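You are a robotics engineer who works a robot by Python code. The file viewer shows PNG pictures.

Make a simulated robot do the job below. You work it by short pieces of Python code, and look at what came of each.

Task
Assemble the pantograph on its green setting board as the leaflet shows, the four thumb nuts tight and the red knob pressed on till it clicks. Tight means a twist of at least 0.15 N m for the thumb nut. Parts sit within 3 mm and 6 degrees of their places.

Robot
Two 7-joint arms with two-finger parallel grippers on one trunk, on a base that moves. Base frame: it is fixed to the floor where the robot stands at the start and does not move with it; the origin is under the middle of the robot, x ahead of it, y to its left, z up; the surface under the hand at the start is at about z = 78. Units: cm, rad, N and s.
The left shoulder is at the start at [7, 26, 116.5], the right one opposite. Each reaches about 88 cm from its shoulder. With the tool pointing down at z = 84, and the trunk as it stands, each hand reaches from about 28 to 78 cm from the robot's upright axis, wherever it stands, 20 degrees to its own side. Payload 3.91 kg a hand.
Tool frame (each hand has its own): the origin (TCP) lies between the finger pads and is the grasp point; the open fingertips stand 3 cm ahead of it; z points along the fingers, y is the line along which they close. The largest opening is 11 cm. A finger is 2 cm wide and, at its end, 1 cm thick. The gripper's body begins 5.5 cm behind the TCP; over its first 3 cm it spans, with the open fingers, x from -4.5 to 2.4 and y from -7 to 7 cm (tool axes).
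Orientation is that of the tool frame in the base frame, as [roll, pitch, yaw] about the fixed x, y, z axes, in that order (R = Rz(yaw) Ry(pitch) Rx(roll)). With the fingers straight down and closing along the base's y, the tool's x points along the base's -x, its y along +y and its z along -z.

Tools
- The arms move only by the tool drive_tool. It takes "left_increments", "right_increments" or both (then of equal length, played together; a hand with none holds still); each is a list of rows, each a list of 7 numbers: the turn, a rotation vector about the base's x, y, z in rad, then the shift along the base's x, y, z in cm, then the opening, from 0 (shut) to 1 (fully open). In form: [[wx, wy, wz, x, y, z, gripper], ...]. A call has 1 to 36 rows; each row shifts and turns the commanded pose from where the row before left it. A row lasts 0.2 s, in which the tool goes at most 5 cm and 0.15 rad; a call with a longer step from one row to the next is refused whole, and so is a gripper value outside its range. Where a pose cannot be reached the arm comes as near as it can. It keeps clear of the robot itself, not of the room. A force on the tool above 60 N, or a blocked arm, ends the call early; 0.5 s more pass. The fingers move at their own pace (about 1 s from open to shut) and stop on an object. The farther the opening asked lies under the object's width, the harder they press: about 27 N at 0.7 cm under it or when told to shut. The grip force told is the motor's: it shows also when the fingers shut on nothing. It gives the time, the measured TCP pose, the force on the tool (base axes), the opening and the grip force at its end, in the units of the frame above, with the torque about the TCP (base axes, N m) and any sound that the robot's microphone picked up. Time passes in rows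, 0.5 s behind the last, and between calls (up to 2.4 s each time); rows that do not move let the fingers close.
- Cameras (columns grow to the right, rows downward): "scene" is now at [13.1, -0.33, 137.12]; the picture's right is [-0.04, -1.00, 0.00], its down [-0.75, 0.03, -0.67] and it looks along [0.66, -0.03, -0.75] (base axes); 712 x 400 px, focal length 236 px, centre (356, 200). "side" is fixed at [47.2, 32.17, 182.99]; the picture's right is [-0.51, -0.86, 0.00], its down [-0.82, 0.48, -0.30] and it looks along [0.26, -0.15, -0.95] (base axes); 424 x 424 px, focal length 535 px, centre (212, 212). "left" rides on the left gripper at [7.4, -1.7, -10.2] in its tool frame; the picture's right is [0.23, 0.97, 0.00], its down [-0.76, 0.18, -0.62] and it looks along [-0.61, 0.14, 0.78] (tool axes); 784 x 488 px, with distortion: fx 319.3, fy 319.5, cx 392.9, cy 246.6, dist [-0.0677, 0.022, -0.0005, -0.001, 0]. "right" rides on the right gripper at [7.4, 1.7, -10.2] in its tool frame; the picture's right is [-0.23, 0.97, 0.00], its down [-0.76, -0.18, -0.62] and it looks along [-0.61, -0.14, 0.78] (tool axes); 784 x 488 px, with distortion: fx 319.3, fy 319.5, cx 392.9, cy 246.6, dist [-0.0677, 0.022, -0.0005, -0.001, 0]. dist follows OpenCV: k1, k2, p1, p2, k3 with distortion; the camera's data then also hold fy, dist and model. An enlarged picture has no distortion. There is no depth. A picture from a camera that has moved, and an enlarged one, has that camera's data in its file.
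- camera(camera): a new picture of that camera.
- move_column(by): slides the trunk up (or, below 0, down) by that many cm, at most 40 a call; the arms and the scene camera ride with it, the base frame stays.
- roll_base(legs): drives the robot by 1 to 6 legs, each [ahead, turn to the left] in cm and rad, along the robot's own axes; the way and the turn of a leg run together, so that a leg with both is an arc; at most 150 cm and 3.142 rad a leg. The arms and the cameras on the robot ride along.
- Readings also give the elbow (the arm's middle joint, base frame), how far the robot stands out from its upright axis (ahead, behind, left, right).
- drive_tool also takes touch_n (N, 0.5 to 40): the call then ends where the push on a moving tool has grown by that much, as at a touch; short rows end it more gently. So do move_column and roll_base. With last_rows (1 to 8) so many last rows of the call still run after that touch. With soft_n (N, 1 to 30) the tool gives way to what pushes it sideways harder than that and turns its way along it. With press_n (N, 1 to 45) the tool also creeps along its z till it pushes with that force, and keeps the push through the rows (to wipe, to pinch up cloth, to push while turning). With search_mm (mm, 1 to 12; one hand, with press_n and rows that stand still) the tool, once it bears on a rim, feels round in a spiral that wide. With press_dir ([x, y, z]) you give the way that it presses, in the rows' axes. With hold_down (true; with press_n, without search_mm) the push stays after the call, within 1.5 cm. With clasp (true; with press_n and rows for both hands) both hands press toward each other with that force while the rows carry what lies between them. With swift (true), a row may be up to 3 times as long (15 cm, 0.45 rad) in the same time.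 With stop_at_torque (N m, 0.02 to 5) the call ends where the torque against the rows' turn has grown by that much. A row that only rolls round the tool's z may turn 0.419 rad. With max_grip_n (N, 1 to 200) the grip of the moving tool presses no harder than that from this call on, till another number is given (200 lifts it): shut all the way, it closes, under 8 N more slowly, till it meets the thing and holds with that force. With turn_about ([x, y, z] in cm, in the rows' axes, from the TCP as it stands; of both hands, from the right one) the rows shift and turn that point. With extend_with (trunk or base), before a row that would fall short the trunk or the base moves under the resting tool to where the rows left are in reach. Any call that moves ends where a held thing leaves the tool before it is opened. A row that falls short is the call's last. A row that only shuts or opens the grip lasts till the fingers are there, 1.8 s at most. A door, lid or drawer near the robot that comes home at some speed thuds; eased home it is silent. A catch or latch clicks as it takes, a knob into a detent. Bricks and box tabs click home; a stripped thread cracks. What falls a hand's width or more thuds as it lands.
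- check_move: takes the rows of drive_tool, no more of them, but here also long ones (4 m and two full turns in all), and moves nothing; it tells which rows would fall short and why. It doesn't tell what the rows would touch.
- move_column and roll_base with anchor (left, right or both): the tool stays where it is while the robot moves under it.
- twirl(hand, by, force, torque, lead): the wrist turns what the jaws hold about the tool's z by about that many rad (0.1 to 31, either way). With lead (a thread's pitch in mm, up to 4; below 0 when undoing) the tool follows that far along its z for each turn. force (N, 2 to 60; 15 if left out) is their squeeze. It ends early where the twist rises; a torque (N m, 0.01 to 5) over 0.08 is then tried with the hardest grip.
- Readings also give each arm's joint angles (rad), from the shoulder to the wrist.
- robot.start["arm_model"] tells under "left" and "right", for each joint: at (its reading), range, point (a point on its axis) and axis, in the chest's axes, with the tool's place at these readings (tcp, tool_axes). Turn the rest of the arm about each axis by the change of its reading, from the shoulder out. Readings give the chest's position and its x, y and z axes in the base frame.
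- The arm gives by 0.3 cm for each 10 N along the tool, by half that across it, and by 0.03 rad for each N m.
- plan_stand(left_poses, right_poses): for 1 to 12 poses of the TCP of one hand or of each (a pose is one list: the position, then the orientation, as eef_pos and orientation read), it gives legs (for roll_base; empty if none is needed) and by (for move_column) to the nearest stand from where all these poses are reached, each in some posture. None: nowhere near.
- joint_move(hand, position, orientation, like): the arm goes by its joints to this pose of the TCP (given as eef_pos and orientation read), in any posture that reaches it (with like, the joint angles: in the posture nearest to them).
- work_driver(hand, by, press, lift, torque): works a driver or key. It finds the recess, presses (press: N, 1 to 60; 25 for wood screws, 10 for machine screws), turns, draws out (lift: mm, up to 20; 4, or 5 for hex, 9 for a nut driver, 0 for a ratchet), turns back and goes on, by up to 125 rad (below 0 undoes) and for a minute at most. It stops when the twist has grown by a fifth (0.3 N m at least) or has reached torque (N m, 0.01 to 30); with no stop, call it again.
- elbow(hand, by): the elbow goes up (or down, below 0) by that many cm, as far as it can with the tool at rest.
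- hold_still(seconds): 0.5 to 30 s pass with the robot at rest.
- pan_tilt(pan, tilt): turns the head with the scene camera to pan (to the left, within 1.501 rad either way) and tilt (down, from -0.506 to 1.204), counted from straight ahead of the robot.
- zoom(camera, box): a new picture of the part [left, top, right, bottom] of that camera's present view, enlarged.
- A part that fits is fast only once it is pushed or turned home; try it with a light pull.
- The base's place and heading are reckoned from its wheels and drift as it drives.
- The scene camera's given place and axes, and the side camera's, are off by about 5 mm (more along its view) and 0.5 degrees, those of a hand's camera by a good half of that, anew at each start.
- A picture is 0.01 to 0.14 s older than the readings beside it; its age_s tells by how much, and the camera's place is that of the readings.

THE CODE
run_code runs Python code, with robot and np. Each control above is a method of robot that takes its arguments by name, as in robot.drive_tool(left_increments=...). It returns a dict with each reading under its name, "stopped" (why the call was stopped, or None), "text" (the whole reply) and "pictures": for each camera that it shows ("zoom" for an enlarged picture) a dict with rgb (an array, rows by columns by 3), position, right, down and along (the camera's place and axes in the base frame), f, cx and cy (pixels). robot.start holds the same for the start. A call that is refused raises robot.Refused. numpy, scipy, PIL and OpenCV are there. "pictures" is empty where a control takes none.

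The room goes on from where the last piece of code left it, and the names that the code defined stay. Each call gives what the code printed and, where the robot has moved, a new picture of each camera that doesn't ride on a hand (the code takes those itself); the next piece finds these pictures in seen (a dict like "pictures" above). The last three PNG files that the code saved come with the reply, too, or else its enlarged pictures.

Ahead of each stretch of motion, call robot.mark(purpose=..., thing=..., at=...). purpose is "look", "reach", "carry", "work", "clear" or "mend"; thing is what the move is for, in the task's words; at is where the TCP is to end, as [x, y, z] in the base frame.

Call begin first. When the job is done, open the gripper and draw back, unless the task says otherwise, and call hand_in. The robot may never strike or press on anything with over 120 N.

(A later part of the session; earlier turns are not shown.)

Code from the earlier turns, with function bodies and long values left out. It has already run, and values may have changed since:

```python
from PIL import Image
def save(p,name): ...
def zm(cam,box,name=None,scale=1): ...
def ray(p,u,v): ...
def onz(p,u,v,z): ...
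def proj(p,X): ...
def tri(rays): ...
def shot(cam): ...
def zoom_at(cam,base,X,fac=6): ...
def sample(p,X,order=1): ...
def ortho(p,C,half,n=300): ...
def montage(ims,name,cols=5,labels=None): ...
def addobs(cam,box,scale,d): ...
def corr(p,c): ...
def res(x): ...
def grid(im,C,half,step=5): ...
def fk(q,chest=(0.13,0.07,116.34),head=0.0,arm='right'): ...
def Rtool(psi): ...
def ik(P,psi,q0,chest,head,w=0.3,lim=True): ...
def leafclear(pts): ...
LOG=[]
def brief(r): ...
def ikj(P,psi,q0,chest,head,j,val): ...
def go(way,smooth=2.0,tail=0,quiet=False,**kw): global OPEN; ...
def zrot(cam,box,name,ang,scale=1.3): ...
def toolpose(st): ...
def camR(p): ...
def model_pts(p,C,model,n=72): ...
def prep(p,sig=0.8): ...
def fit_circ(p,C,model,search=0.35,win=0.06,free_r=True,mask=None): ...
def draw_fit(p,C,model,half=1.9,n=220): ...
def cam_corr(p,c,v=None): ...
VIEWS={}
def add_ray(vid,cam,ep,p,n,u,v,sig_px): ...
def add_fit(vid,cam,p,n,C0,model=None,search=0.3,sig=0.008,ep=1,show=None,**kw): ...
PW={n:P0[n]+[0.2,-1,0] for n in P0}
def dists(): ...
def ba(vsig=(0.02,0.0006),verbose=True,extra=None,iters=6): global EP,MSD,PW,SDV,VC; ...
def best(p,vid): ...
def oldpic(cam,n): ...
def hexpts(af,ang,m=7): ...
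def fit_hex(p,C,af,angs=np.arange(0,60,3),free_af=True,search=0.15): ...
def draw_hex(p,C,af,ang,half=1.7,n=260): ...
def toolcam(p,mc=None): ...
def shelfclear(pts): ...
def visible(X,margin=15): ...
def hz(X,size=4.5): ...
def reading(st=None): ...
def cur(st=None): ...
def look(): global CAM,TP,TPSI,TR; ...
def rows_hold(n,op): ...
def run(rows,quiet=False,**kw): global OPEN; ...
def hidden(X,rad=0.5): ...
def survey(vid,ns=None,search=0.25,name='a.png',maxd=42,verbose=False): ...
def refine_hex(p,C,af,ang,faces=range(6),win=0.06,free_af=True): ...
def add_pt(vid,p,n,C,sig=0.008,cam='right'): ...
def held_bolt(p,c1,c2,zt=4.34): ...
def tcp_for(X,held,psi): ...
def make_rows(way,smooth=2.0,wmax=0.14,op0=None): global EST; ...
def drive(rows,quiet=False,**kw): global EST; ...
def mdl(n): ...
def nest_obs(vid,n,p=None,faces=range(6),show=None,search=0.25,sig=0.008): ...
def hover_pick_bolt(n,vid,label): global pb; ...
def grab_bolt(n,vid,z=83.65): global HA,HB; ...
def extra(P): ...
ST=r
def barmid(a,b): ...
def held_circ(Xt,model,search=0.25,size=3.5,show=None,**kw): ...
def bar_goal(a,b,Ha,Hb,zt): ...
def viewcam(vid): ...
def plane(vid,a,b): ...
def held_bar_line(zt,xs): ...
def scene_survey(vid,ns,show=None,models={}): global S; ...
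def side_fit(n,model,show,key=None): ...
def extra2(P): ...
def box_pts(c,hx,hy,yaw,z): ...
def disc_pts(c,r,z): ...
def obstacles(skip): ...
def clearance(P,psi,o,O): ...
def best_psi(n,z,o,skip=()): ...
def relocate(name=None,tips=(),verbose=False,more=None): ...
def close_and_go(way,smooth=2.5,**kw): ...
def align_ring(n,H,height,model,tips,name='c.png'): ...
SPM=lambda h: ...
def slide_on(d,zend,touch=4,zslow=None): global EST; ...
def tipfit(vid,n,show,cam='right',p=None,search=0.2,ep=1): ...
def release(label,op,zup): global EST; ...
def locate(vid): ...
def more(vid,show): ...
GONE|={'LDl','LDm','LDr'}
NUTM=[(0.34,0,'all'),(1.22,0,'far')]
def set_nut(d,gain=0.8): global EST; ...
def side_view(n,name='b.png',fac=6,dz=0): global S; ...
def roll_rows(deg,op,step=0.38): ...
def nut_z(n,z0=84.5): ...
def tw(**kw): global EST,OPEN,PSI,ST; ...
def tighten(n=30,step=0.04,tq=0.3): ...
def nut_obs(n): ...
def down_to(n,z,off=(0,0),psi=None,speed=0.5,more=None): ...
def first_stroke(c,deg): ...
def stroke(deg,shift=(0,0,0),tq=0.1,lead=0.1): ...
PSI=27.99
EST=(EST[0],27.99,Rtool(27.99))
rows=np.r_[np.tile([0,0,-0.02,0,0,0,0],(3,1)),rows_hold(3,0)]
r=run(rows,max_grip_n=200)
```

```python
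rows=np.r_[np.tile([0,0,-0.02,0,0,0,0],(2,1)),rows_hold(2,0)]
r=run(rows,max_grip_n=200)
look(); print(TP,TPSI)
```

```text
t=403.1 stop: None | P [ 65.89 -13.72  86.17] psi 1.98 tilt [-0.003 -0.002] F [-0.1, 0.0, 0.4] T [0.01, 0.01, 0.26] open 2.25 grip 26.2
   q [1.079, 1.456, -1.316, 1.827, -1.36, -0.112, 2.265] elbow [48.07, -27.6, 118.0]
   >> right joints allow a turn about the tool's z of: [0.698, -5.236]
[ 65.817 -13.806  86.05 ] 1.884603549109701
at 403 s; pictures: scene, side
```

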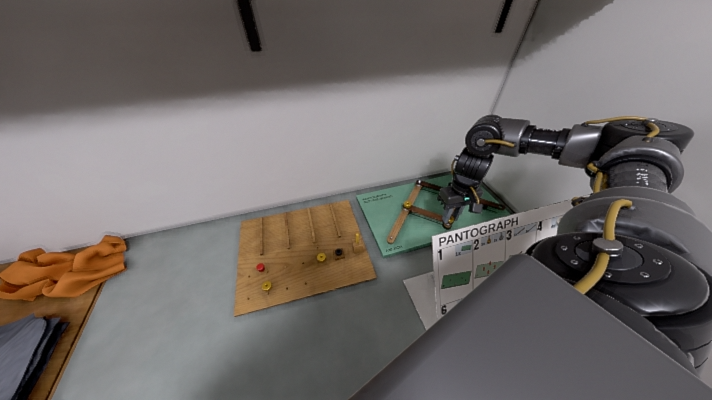

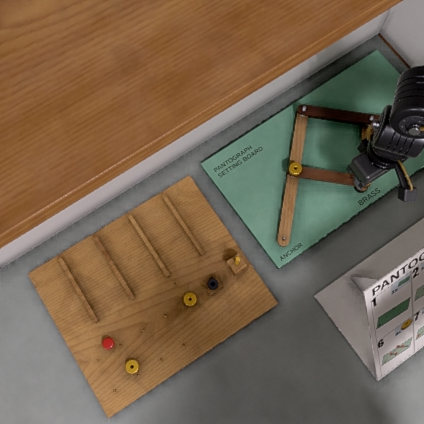

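```python
P,psi=release('thumb nut on the brass bolt',3.4,89.5)
X=PW['nutC']; print(X)
robot.mark(purpose='reach',thing='third thumb nut',at=[X[0],X[1],82.25])
way=[((P[0],P[1],89.0),psi,3.4,1.2),((P[0]-0.3,P[1]+4,91.3),psi+22,3.4,2.5),((X[0]+0.2,X[1]-4.5,91.3),170,3.4,3.5),((X[0],X[1],88.3),180,3.4,2.0),((X[0],X[1],85.8),180,3.4,1.2)]
rows=make_rows(way); print(len(rows))
print(robot.check_move(right_increments=rows.tolist())['text'][:400])
```

```text
[63.459 27.829 80.23 ]
31
every row is in reach
at 404 s; pictures: scene, side
```

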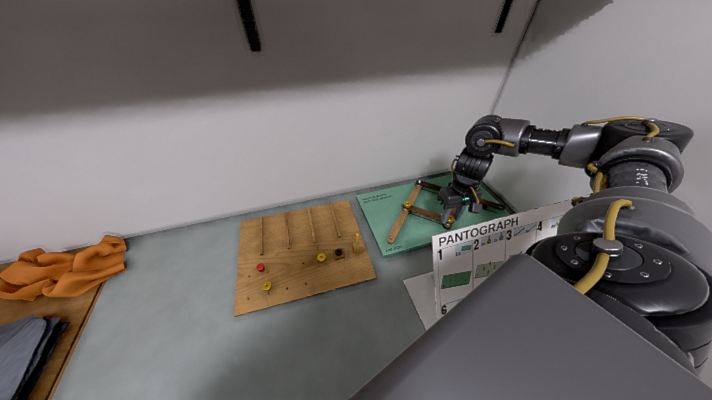

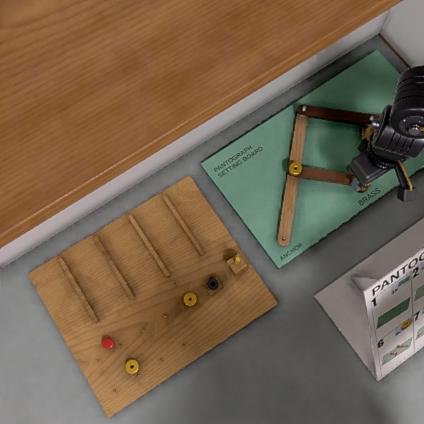

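```python
r=run(rows)
vid,show=relocate(more=nut_obs('nutC')); print(PW['nutC'],EST[:2])
print(nut_z('nb',84.2),nut_z('n1',84.2))
save(CAM,'a.png'); side_view('nb')
```

```text
t=410.5 stop: None | P [63.5  27.94 85.78] psi 179.48 tilt [0.002 0.002] F [0.6, -0.9, -0.6] T [-0.01, 0.0, -0.01] open 3.45 grip 0.2
   q [1.651, 0.393, -2.021, 1.841, -1.147, -0.038, 0.239] elbow [65.74, 6.68, 122.19]
   >> right joints allow a turn about the tool's z of: [2.793, -3.316]
right mount [-0.2953, 0.0263, 0.3422, -0.0019, 0.0016, -0.0026] +- [0.016, 0.0802, 0.0986, 0.0005, 0.0005, 0.0005] epoch [ 0.642 -0.915  0.098  0.     0.001 -0.01 ]
r48 2 rms 0.34 vc [-0.043 -0.07  -0.028] [ 0.331  0.08  -1.927]
located [63.534 27.911 85.805] psi 179.28 tilt [0.001 0.002] | plan-loc [-0.08 -0.08 -0.01] 0.72 read-loc [-0.03  0.03 -0.03] 0.20 cam-loc [-0.08 -0.02  0.02] -0.09
[63.455 27.824 80.231] (array([63.534, 27.911, 85.805]), np.float64(179.282977753454))
nut top z 84.224 lateral [-0.015 -0.016] 0.029
nut top z 84.268 lateral [0.001 0.001] 0.029
84.2241581750371 84.26815826149601
at 410 s; pictures: scene, side, a.png, b.png
```

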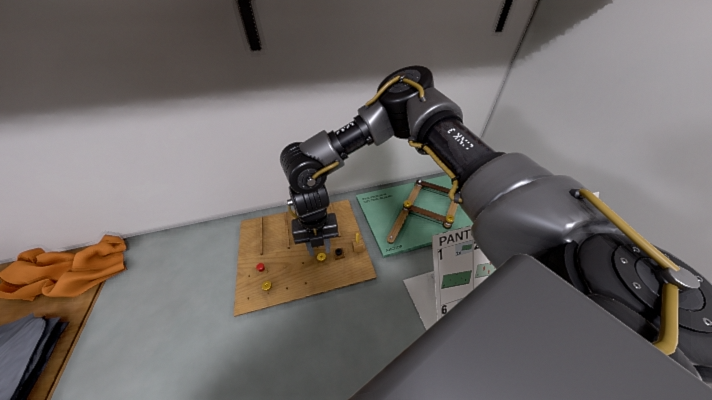

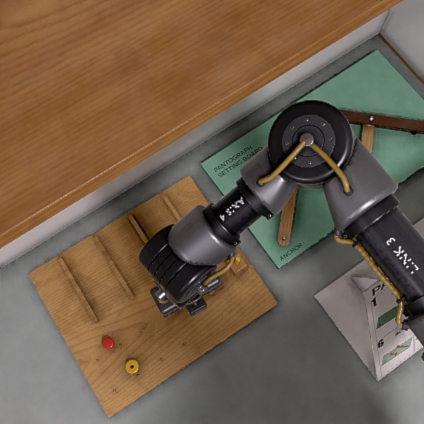

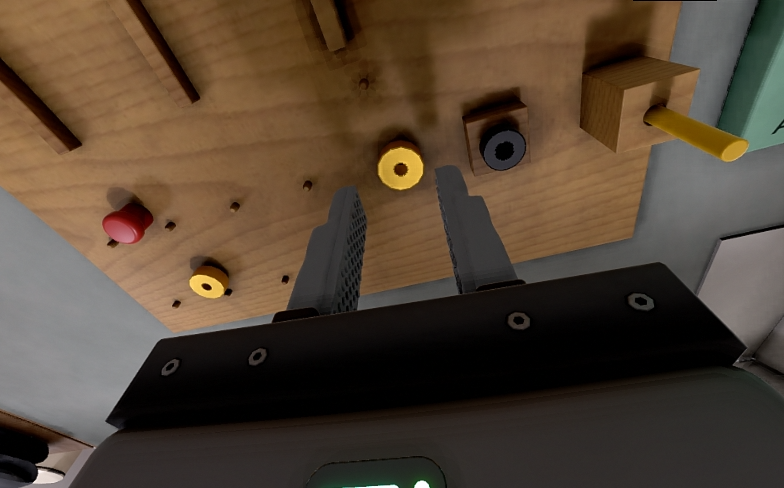

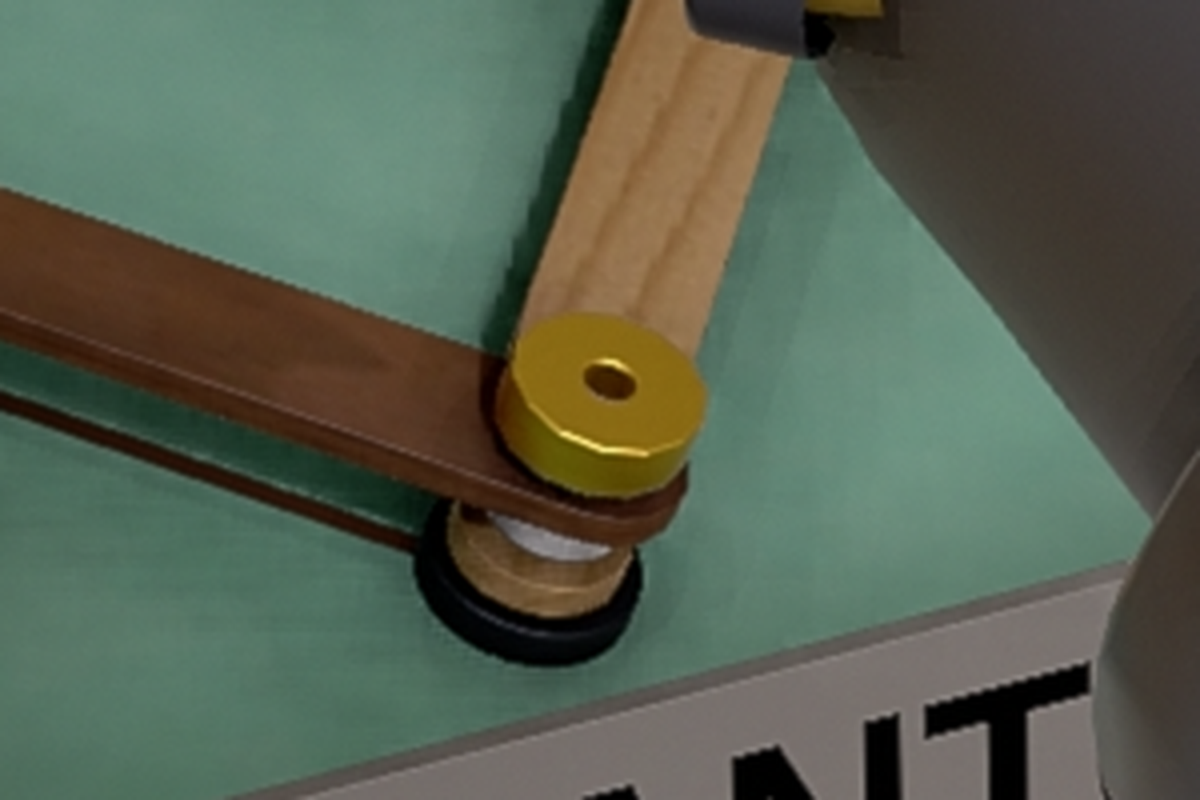

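```python
print({k:v.round(2) for k,v in PW.items()})
HZ1=hz([63.61,22.6,80.8],4.5); PZ1=hz([64.56,16.83,84],8); KZ1=hz([63.97,45.05,80],4.5)
montage([HZ1['rgb'],PZ1['rgb'],KZ1['rgb']],'c.png',3) if False else None
Image.fromarray(np.hstack([HZ1['rgb'][:,150:634],PZ1['rgb'][:,100:684],KZ1['rgb'][:,150:634]])).save('c.png')
VHZ1=vid
H=down_to('nutC',82.25,more=nut_obs('nutC')); save(CAM,'a.png')
```

```text
{'LDl': array([76.31, 47.64, 80.52]), 'LDm': array([77.05, 33.66, 80.52]), 'LDr': array([77.78, 19.68, 80.53]), 'LLl': array([82.01, 47.95, 80.51]), 'LLm': array([82.75, 33.96, 80.52]), 'LLr': array([83.49, 19.98, 80.52]), 'SDl': array([70.91, 49.52, 80.51]), 'SDr': array([71.65, 35.54, 80.51]), 'SLl': array([72.01, 31.67, 80.5 ]), 'SLr': array([72.75, 17.69, 80.51]), 'anchor': array([64.25,  6.25, 82.4 ]), 'b1': array([55.88, 17.01, 82.79]), 'b2': array([68.94, 19.8 , 82.79]), 'b3': array([56.89, 35.13, 82.79]), 'bb': array([61.71, 38.62, 82.79]), 'boardA': array([60.08,  9.88, 79.79]), 'boardB': array([87.16, 12.02, 79.54]), 'holder': array([63.6 , 22.64, 81.04]), 'knob': array([63.95, 45.09, 80.63]), 'n1': array([74.83, -2.92, 80.65]), 'n2': array([ 85.41, -12.09,  80.65]), 'n3': array([ 76.46, -22.85,  80.66]), 'nb': array([ 65.87, -13.68,  80.66]), 'nutA': array([57.96, 23.64, 80.23]), 'nutB': array([57.4 , 28.79, 80.23]), 'nutC': array([63.46, 27.82, 80.23]), 'nutD': array([58.04, 43.23, 80.23]), 'pencil': array([64.56, 16.87, 86.4 ]), 'post': array([ 70.64, -30.74,  81.47]), 'sp1': array([60.86, 18.96, 79.72]), 'sp2': array([69.2 , 22.81, 79.72]), 'sp3': array([68.46, 27.02, 79.73]), 'sp4': array([67.61, 42.68, 79.73]), 'trayA': array([54.39, 13.54, 78.71]), 'trayB': array([52.39, 51.23, 78.87]), 'trayC': array([83.96, 52.84, 79.02]), 'trayD': array([86.19, 15.17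, 78.75]), 'adisc': array([64.25,  6.25, 80.89]), 't_n1': array([74.85, -2.93, 83.84]), 't_n2': array([ 85.41, -12.05,  83.84]), 't_n3': array([ 76.46, -22.84,  83.84]), 't_nb': array([ 65.89, -13.65,  83.84]), 'hL22': array([64.3 ,  6.26, 85.1 ]), 'hM22': array([74.87, -2.88, 85.24]), 'hL37': array([74.83, -2.97, 85.34]), 'hR37': array([ 65.87, -13.73,  85.25]), 'hL39': array([ 85.39, -12.07,  85.44]), 'hR39': array([ 76.49, -22.86,  85.5 ]), 'hB39': array([ 67.58, -33.66,  85.53])}
t=412.8 stop: None | P [63.53 27.79 82.26] psi 179.37 tilt [0.002 0.002] F [0.4, -0.7, -0.9] T [0.02, 0.0, -0.02] open 3.45 grip 0.1
   q [1.58, 0.382, -2.042, 1.789, -1.108, -0.093, 0.199] elbow [65.78, 6.85, 119.53]
   >> right joints allow a turn about the tool's z of: [2.793, -3.316]
nutC [0.036 0.011] [0.372 1.187] 0.0158 REJECT
nutC [0.035 0.01 ] [0.372 1.185] 0.017
right mount [-0.2953, 0.0277, 0.3426, -0.0019, 0.0016, -0.0026] +- [0.0158, 0.0801, 0.0986, 0.0005, 0.0005, 0.0005] epoch [ 0.642 -0.914  0.098  0.     0.001 -0.01 ]
r49 1 rms 0.10 vc [0.014 0.021 0.002] [-0.185  0.12   0.019]
located [63.5   27.806 82.288] psi 179.22 tilt [-0.001  0.001] | plan-loc [-0.04  0.02 -0.04] 0.06 read-loc [ 0.03 -0.02 -0.03] 0.15 cam-loc [ 0.02  0.01 -0.01] -0.00
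in tool [-0.042 -0.018  2.057]
at 413 s; pictures: scene, side, c.png, a.png
```

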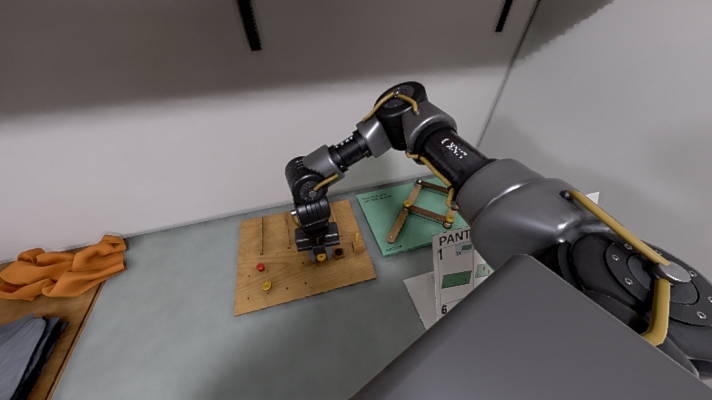

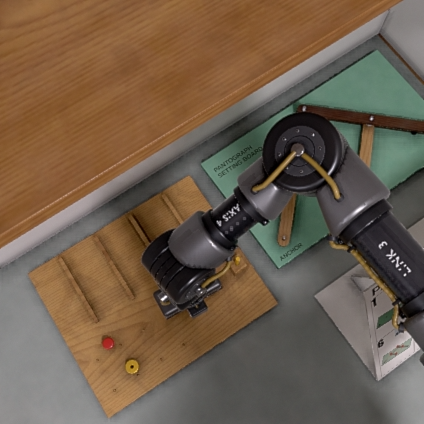

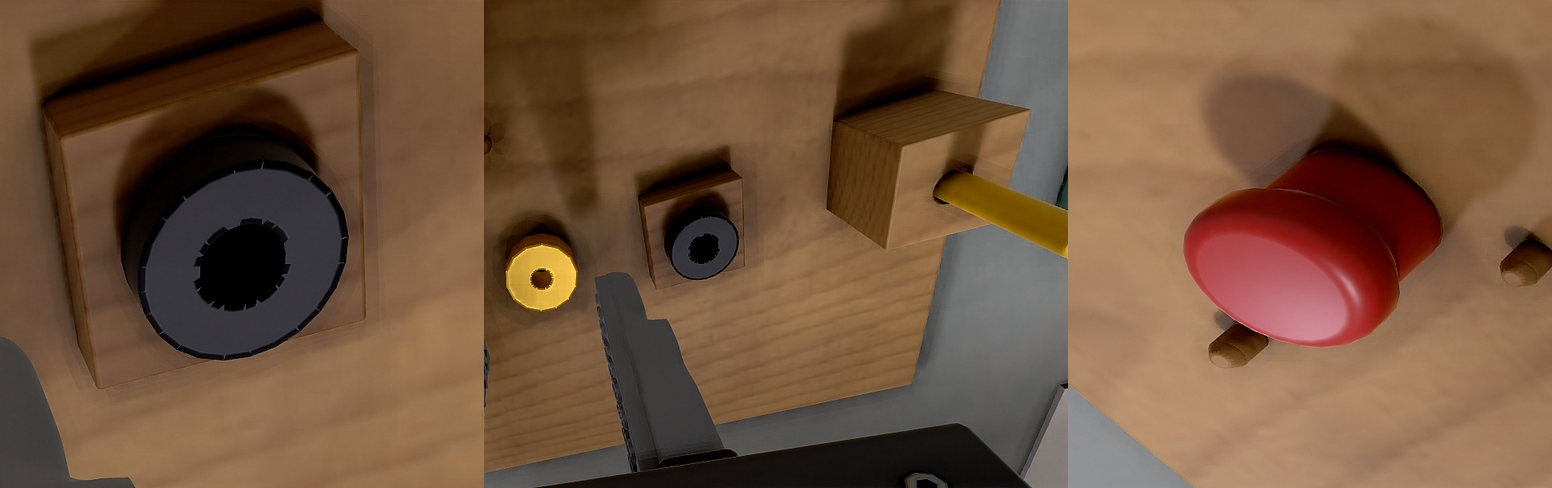

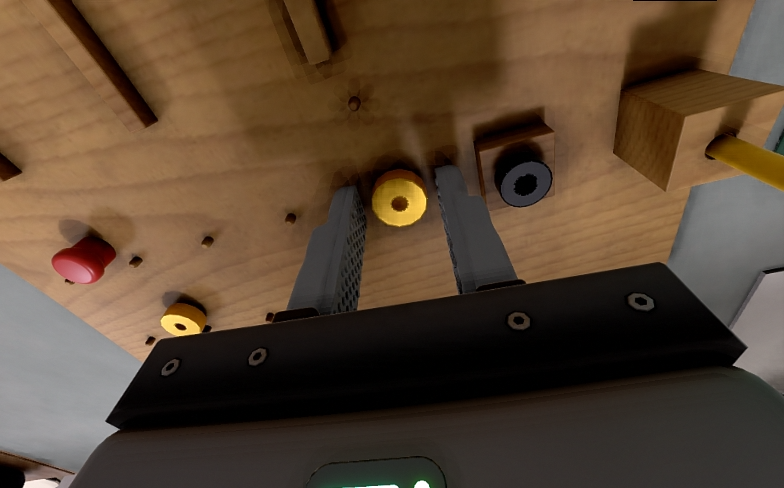

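```python
GONE.add('nutC'); H[1]=0; ps=185; P,psi,_=EST
G=tcp_for(PW['t_n3']+[0,0,4.9],H,ps); print(G)
robot.mark(purpose='carry',thing='third thumb nut',at=[G[0],G[1],86.5])
way=[((P[0],P[1],84.6),psi,0,0.6),((P[0]+0.6,P[1]-0.5,89.5),psi,0,2.0),((P[0]+3,P[1]-6,91.5),psi,0,2.5),((G[0]-0.8,G[1]+4,91.3),ps,0,3.6),(G,ps,0,1.5)]
rows=np.r_[rows_hold(1,0),make_rows(way,2.5,op0=0)]; print(len(rows))
ck=robot.check_move(right_increments=rows.tolist())['text']; print(ck[:300])
if ck.startswith('every row'):
    r=run(rows,max_grip_n=200)
    C,d,e=align_ring('n3',H,1.3,NUTM,['t_n3','t_n2']); save(CAM,'a.png')
```

```text
[ 76.502 -22.834  90.799]
27
every row is in reach
t=418.8 stop: None | P [ 76.44 -22.75  90.62] psi 185.04 tilt [ 0.003 -0.005] F [-0.2, -0.8, -0.1] T [0.02, 0.01, -0.02] open 2.23 grip 27.3
   q [1.911, 1.271, -2.26, 1.21, -1.262, 0.215, -1.346] elbow [53.27, -23.47, 123.51]
   >> right joints allow a turn about the tool's z of: [4.363, -1.745]
t_n3 [-0.107 -0.031] [0.197] 0.0009 
right mount [-0.2936, 0.0235, 0.3411, -0.0019, 0.0015, -0.0024] +- [0.0155, 0.08, 0.0986, 0.0005, 0.0005, 0.0005] epoch [ 0.641 -0.916  0.099  0.     0.001 -0.01 ]
r50 1 rms 0.16 vc [-0.031 -0.063 -0.017] [ 0.746 -0.335 -0.113]
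located [ 76.39  -22.63   90.665] psi 184.92 tilt [ 0.002 -0.004] | plan-loc [ 0.11 -0.2   0.13] 0.08 read-loc [ 0.05 -0.12 -0.05] 0.12 cam-loc [-0.07 -0.03  0.03] 0.01
held [-0.083 -0.008  2.057] [0.341 1.22 ] 0.0044
tip - ring bottom [ 0.139 -0.2   -3.466]
at 419 s; pictures: scene, side, c.png, a.png
```

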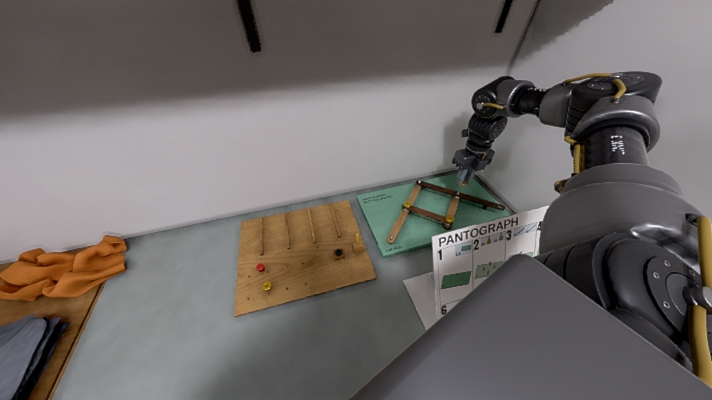

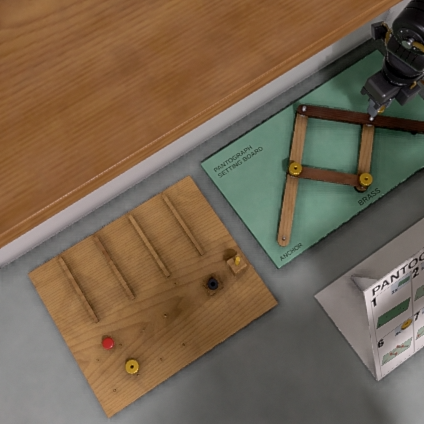

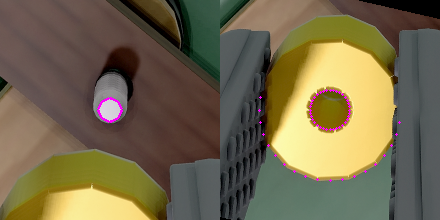

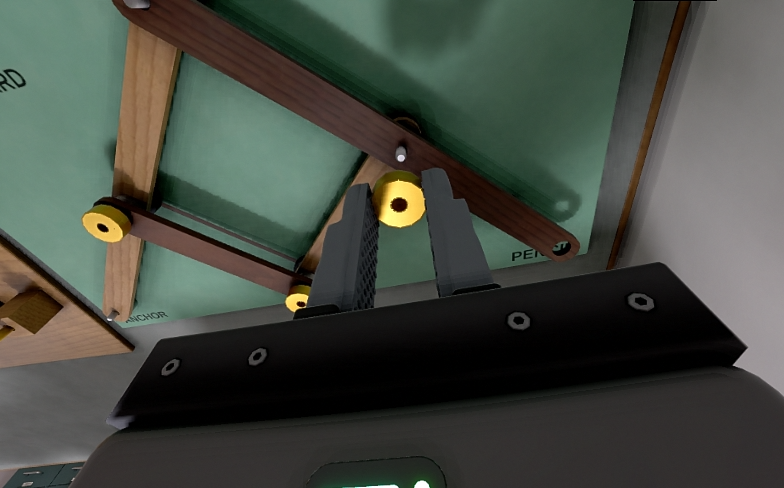

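```python
BH50=hz([67.55,-33.65,82.9],4); V50=[k for k in VIEWS if k.startswith('r')][-1]
ZT=set_nut(d); print('entered',ZT-TP[2]); side_view('n3')
```

```text
t=422.1 stop: None | P [ 76.44 -22.99  86.62] psi 185.04 tilt [0.002 0.004] F [-0.6, 0.8, 0.4] T [0.01, 0.06, 0.01] open 2.22 grip 26.3
   q [1.759, 1.257, -2.213, 1.162, -1.161, 0.236, -1.346] elbow [54.13, -22.94, 121.33]
   >> right joints allow a turn about the tool's z of: [4.538, -1.745]
tip level 87.2 cam TCP [ 76.502 -22.911  86.55 ] aim [ 76.501 -22.79 ]
entered 0.6491062056145722
at 422 s; pictures: scene, side, b.png
```

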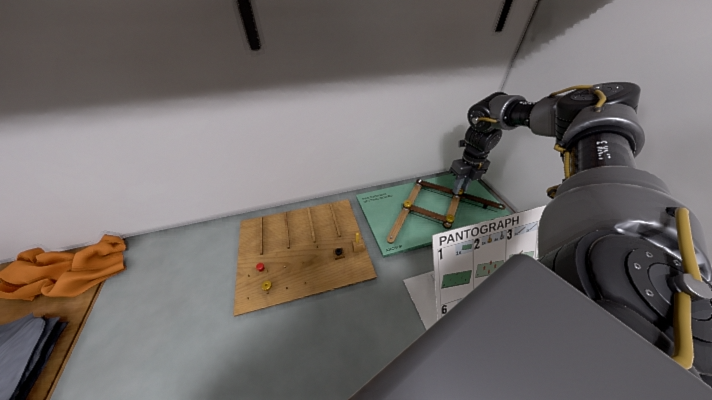

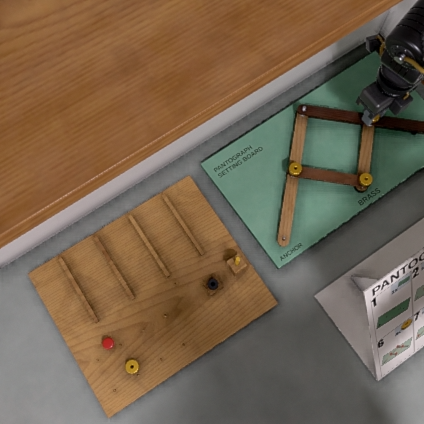

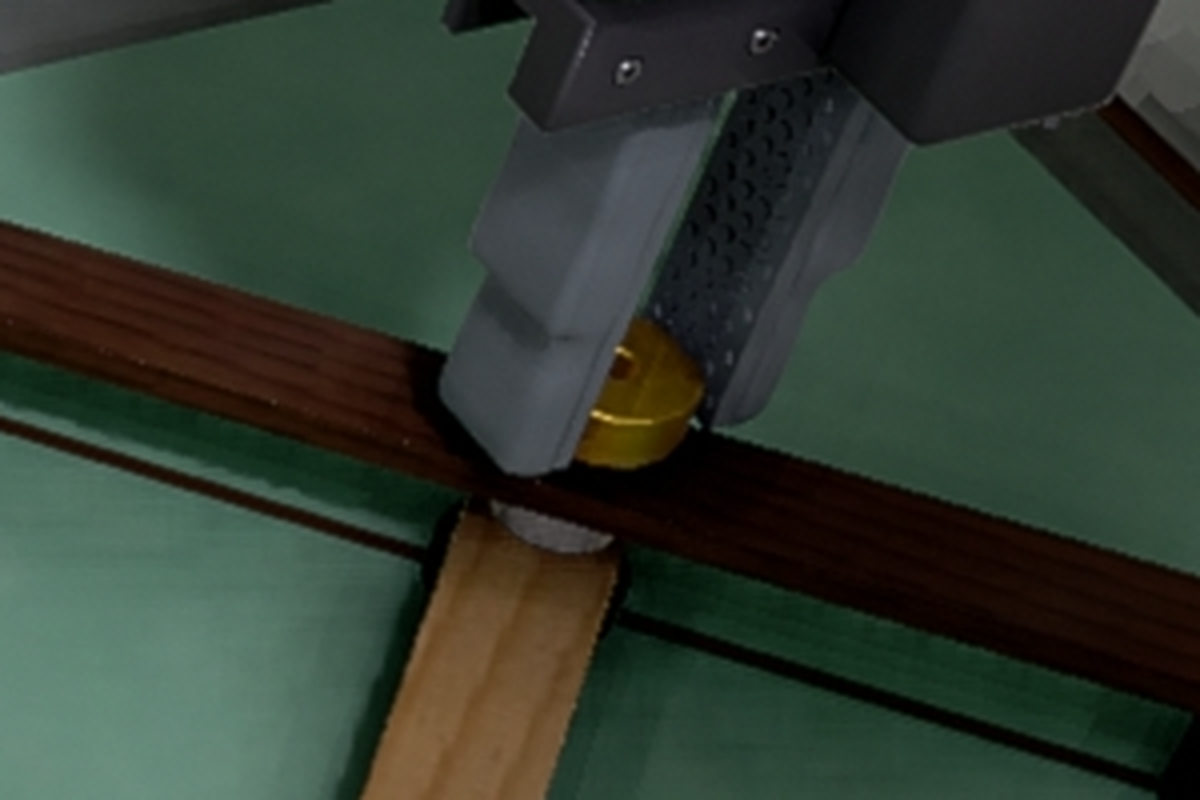

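```python
robot.mark(purpose='work',thing='third thumb nut',at=[76.46,-22.84,86.2])
back=first_stroke(C,-185); print(back,ST['stopped'])
if not ST['stopped']:
    r=stroke(185,back); print(r['stopped'],reading()[:2])
side_view('n3'); look(); print(TP,TPSI)
```

```text
t=427.5 stop: None | P [ 76.46 -23.08  86.4 ] psi 0.03 tilt [ 0.001 -0.003] F [3.6, -0.8, 5.4] T [-0.04, -0.16, 0.06] open 2.22 grip 26.8
   q [1.396, 1.283, -1.623, 1.089, -1.353, 0.054, 1.758] elbow [53.65, -23.42, 118.03]
   >> right joints allow a turn about the tool's z of: [1.222, -4.887]
[ 0.053 -0.008  0.   ] None
t=432.7 stop: None | P [ 76.48 -23.01  86.25] psi 184.98 tilt [ 0.001 -0.003] F [-0.4, 0.3, 1.2] T [-0.01, 0.0, -0.02] open 2.33 grip 7.8
   q [1.632, 1.271, -2.011, 1.138, -1.227, 0.171, -1.391] elbow [53.87, -23.08, 120.1]
   >> right joints allow a turn about the tool's z of: [4.538, -1.745]
t=435.4 stop: None | P [ 76.45 -23.01  86.2 ] psi -0.21 tilt [-0.002 -0.003] F [-0.2, -0.3, -0.6] T [-0.03, 0.02, 0.04] open 2.27 grip 7.6
   q [1.384, 1.279, -1.604, 1.08, -1.361, 0.051, 1.754] elbow [53.45, -23.35, 117.89]
   >> right joints allow a turn about the tool's z of: [1.222, -4.887]
None (array([ 76.45, -23.01,  86.2 ]), np.float64(-0.20584388794768282))
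[ 76.329 -22.871  86.24 ] -0.25749982978336955
at 435 s; pictures: scene, side, b.png
```

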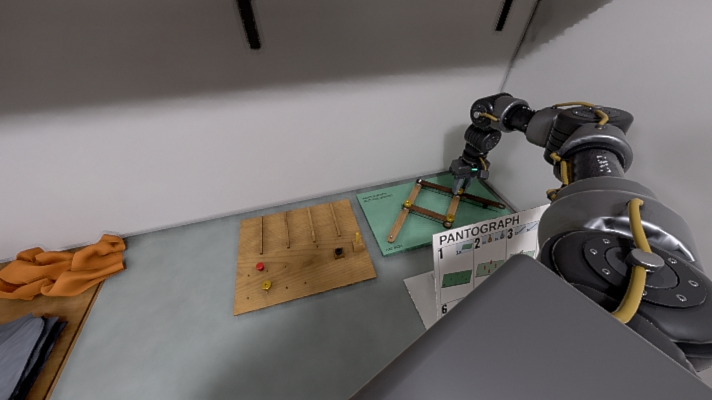

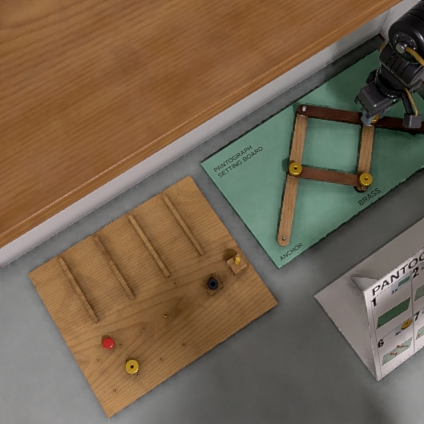

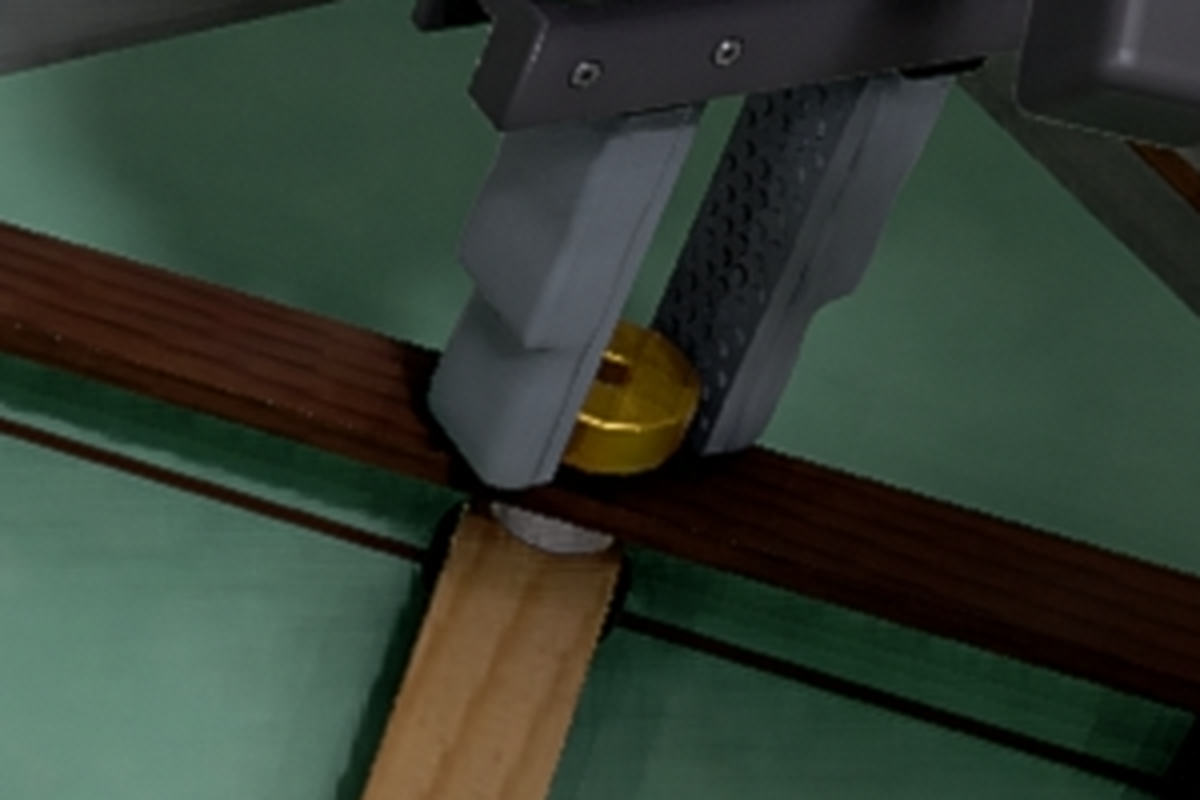

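```python
def strokes(deg,n,dz=0.05):
    global PSI,EST
    for i in range(n):
        p0=PSI; r=stroke(deg,(0,0,dz))
        if r['stopped']:
            ps=reading()[1]; ps=(ps-(p0-20))%360+(p0-20); PSI=ps; EST=(EST[0],ps,Rtool(ps)); print('stopped at psi',ps,'after',i,'full strokes'); return True
    return False
done=strokes(185,5); side_view('n3'); look(); print(TP,TPSI)
```

```text
t=439.8 stop: None | P [ 76.28 -22.82  86.15] psi 185.33 tilt [ 0.002 -0.004] F [-0.3, 0.3, 1.5] T [0.02, 0.03, 0.01] open 2.34 grip 8.2
   q [1.588, 1.274, -1.95, 1.133, -1.241, 0.152, -1.405] elbow [53.97, -23.17, 119.94]
   >> right joints allow a turn about the tool's z of: [4.538, -1.745]
t=443.1 stop: None | P [ 76.43 -23.02  86.16] psi 0.03 tilt [-0.006 -0.002] F [0.8, -0.6, 0.7] T [-0.03, 0.01, 0.01] open 2.31 grip 7.6
   q [1.368, 1.276, -1.576, 1.07, -1.372, 0.044, 1.742] elbow [53.57, -23.1, 117.34]
   >> right joints allow a turn about the tool's z of: [1.222, -4.887]
t=447.4 stop: None | P [ 76.4  -23.02  86.2 ] psi 185.21 tilt [ 0.003 -0.   ] F [-0.4, 0.0, 1.4] T [0.0, -0.03, 0.02] open 2.33 grip 8.2
   q [1.628, 1.272, -2.011, 1.141, -1.223, 0.169, -1.391] elbow [53.75, -23.23, 120.22]
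   >> right joints allow a turn about the tool's z of: [4.538, -1.745]
t=450.2 stop: None | P [ 76.41 -23.03  86.15] psi 0.21 tilt [-0.004 -0.001] F [-1.3, 0.4, 0.1] T [0.06, 0.06, 0.0] open 2.27 grip 8.1
   q [1.36, 1.276, -1.581, 1.072, -1.358, 0.047, 1.745] elbow [53.58, -23.11, 117.64]
   >> right joints allow a turn about the tool's z of: [1.222, -4.887]
t=454.8 stop: None | P [ 76.29 -22.83  86.17] psi 185.56 tilt [ 0.007 -0.003] F [-0.1, 1.0, 0.3] T [0.02, 0.0, 0.02] open 2.31 grip 7.7
   q [1.677, 1.272, -2.084, 1.159, -1.197, 0.187, -1.375] elbow [53.68, -23.33, 120.2]
   >> right joints allow a turn about the tool's z of: [4.538, -1.745]
t=457.4 stop: None | P [ 76.34 -22.85  86.12] psi 0.03 tilt [-0.002  0.005] F [-0.4, -0.4, 3.2] T [-0.01, 0.04, 0.03] open 2.27 grip 8.1
   q [1.384, 1.278, -1.609, 1.073, -1.356, 0.059, 1.747] elbow [53.46, -23.1, 118.03]
   >> right joints allow a turn about the tool's z of: [1.222, -4.887]
t=461.8 stop: None | P [ 76.41 -22.96  86.08] psi 185.39 tilt [0.002 0.004] F [-0.1, 0.7, -0.2] T [0.01, 0.07, 0.04] open 2.34 grip 8.6
   q [1.578, 1.271, -1.944, 1.122, -1.236, 0.161, -1.414] elbow [53.94, -23.36, 119.83]
   >> right joints allow a turn about the tool's z of: [4.538, -1.745]
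t=464.4 stop: None | P [ 76.36 -22.95  86.04] psi 0.38 tilt [-0.001 -0.003] F [-1.4, 0.3, -0.1] T [-0.01, 0.04, 0.08] open 2.31 grip 7.7
   q [1.346, 1.276, -1.56, 1.07, -1.363, 0.04, 1.738] elbow [53.48, -23.21, 117.95]
   >> right joints allow a turn about the tool's z of: [1.222, -4.887]
t=469.6 stop: None | P [ 76.42 -22.95  86.03] psi 185.33 tilt [-0.004  0.   ] F [-0.8, 1.4, -0.2] T [0.07, 0.02, -0.02] open 2.34 grip 8.0
   q [1.628, 1.272, -1.993, 1.138, -1.243, 0.166, -1.398] elbow [53.93, -23.16, 119.4]
   >> right joints allow a turn about the tool's z of: [4.538, -1.745]
t=470.7 stop: stopped in row 4 (right hand): the torque grew by the amount asked; the commanded pose is now the measured one | P [ 76.36 -22.94  86.08] psi 166.08 tilt [ 0.004 -0.003] F [0.0, -0.1, 0.8] T [0.01, -0.03, -0.13] open 2.31 grip 7.9
   q [1.552, 1.278, -1.901, 1.127, -1.246, 0.14, -1.077] elbow [53.74, -23.16, 119.76]
   >> right joints allow a turn about the tool's z of: [4.189, -2.094]
   >> stopped in row 4 (right hand): the torque grew by the amount asked; the commanded pose is now the measured one
stopped at psi 166.077125578321 after 4 full strokes
[ 76.472 -22.829  86.164] 165.98918764620316
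at 471 s; pictures: scene, side, b.png
```

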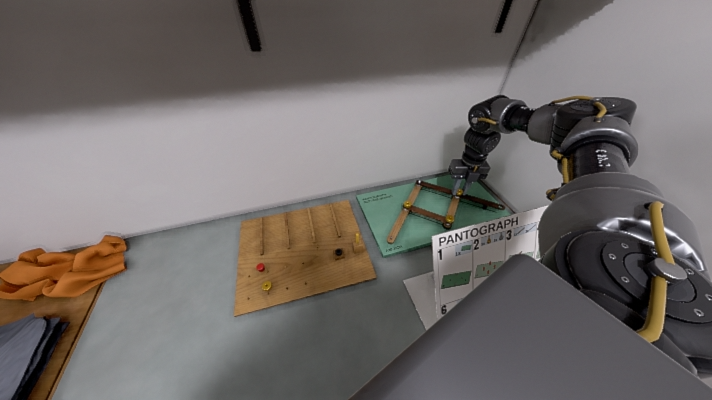

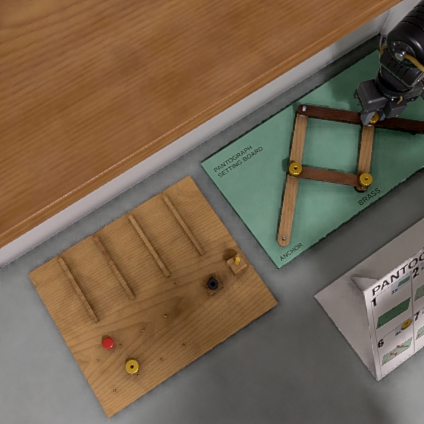

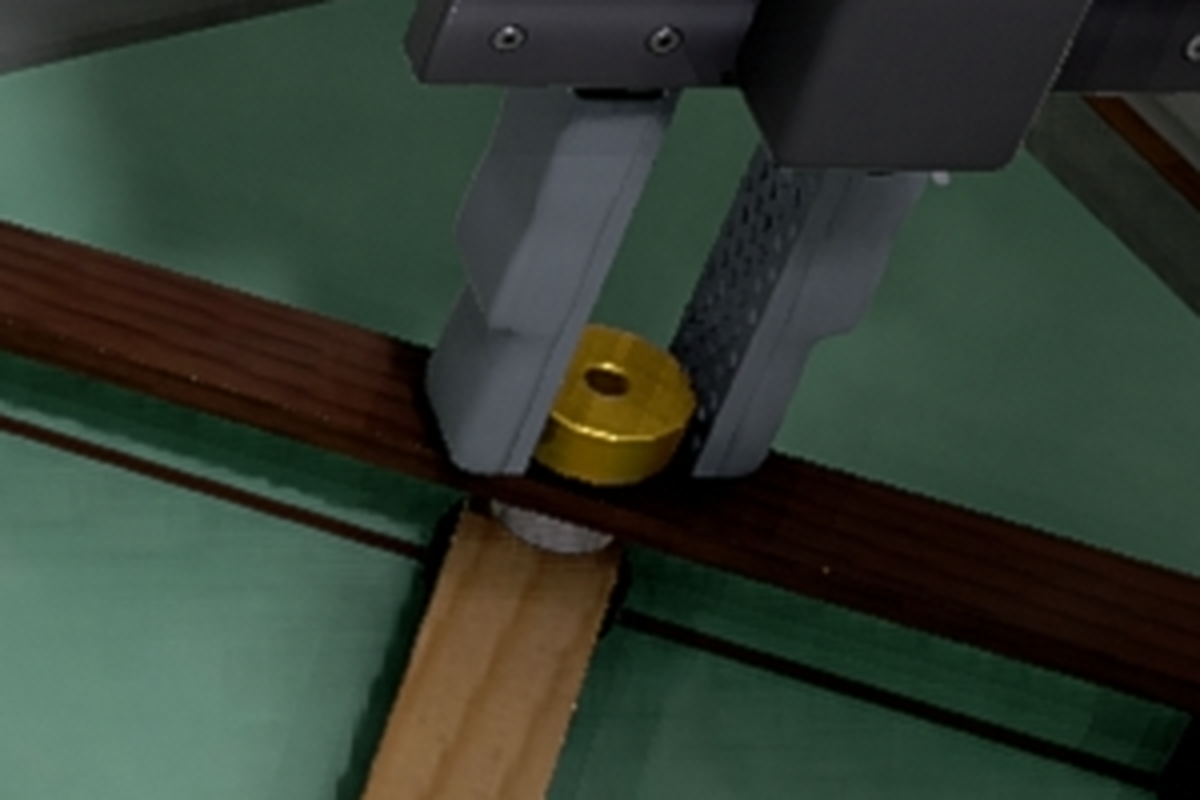

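```python
def snug(a=0.4,lim=0.42):
    t0=ST['right_ft_torque'][2]; n=int(round(a/0.05))
    rows=np.r_[rows_hold(1,0),np.tile([0,0,-a/n,0,0,0,0],(n,1)),rows_hold(2,0)]
    r=run(rows,stop_at_torque=lim-t0,max_grip_n=200); return r['right_ft_torque'][2]
t=snug(); print(t); print(nut_z('n3',84.2)); side_view('n3')
```

```text
t=474.7 stop: None | P [ 76.4  -22.95  86.08] psi 143.90 tilt [ 0.003 -0.003] F [-2.0, 0.8, 0.2] T [0.04, 0.02, 0.15] open 2.21 grip 27.2
   q [1.511, 1.278, -1.834, 1.117, -1.271, 0.119, -0.705] elbow [53.62, -23.55, 119.23]
   >> right joints allow a turn about the tool's z of: [3.84, -2.443]
0.15
nut top z 84.276 lateral [-0.002 -0.002] 0.031
84.27573936450081
at 475 s; pictures: scene, side, b.png
```

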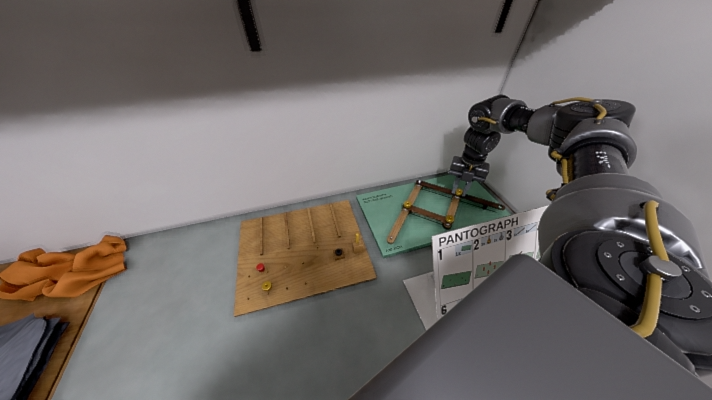

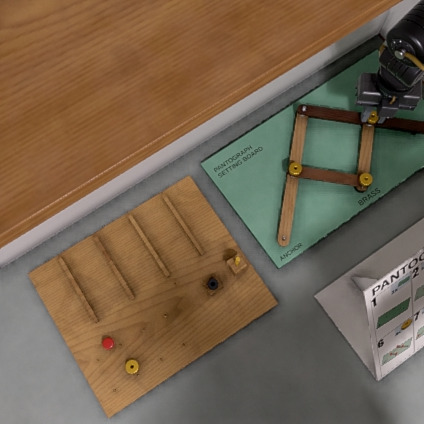

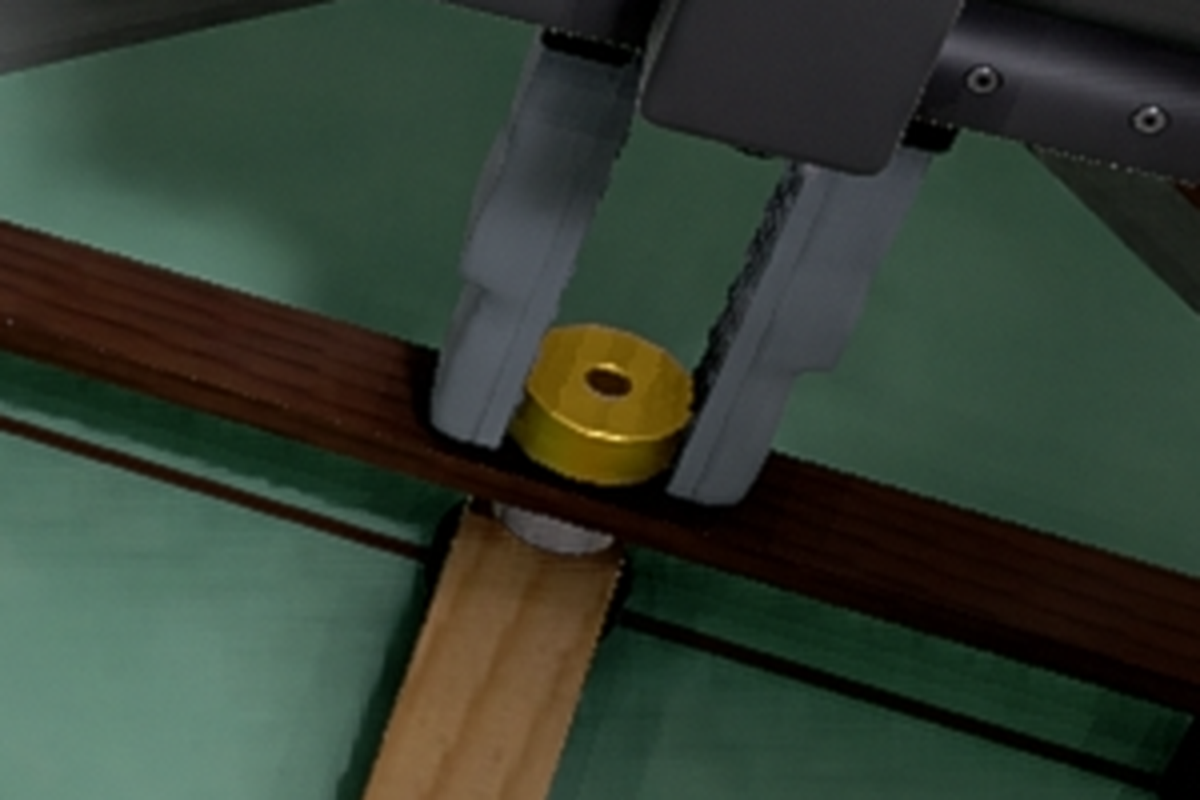

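```python
def snug(a=0.4,lim=0.45,first=1):
    t0=ST['right_ft_torque'][2]; n=int(round(a/0.05))
    rows=np.r_[rows_hold(first,0),np.tile([0,0,-a/n,0,0,0,0],(n,1)),rows_hold(2,0)]
    r=run(rows,stop_at_torque=lim-t0,max_grip_n=200); return r['right_ft_torque'][2]
t=snug(0.2,first=0); print(t); side_view('n3'); print(ST['text'][ST['text'].find('right_eef'):][:700])
```

```text
t=477.2 stop: None | P [ 76.41 -22.97  86.08] psi 132.44 tilt [ 0.004 -0.002] F [1.6, 0.1, 0.3] T [-0.07, -0.11, 0.28] open 2.25 grip 26.8
   q [1.491, 1.279, -1.799, 1.112, -1.283, 0.11, -0.517] elbow [53.69, -23.31, 119.23]
   >> right joints allow a turn about the tool's z of: [3.491, -2.618]
0.28
right_eef_pos: [76.41, -22.97, 86.08]
right_orientation: [-3.14, -0.004, -0.83]
right_contact_force: [1.6, 0.1, 0.3]
right_mean force: [1.5, -0.32, -0.28]
right_ft_torque: [-0.07, -0.11, 0.28]
right_opening: 2.25
right_gripper_force: 26.8
right_joint angles: [1.491, 1.279, -1.799, 1.112, -1.283, 0.11, -0.517]
right_elbow: [53.69, -23.31, 119.23]
right joints allow a turn about the tool's z of: [3.491, -2.618]
trunk travel left (down, up): [-71.8, 22.2]
robot x, y, heading: [11.85, 26.26, 0.377]
stands out: [50.1, 28.4, 58.5, 79.3]
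chest position: [11.91, 26.17, 120.84]
chest axes: [[0.9307, 0.3658, -0.0005], [-0.3658, 0.9307, 0.0005], [0.0006, -0.0003, 1.0]]
head pan, tilt: [-0.599, 0.798]
at 477 s; pictures: scene, side, b.png
```

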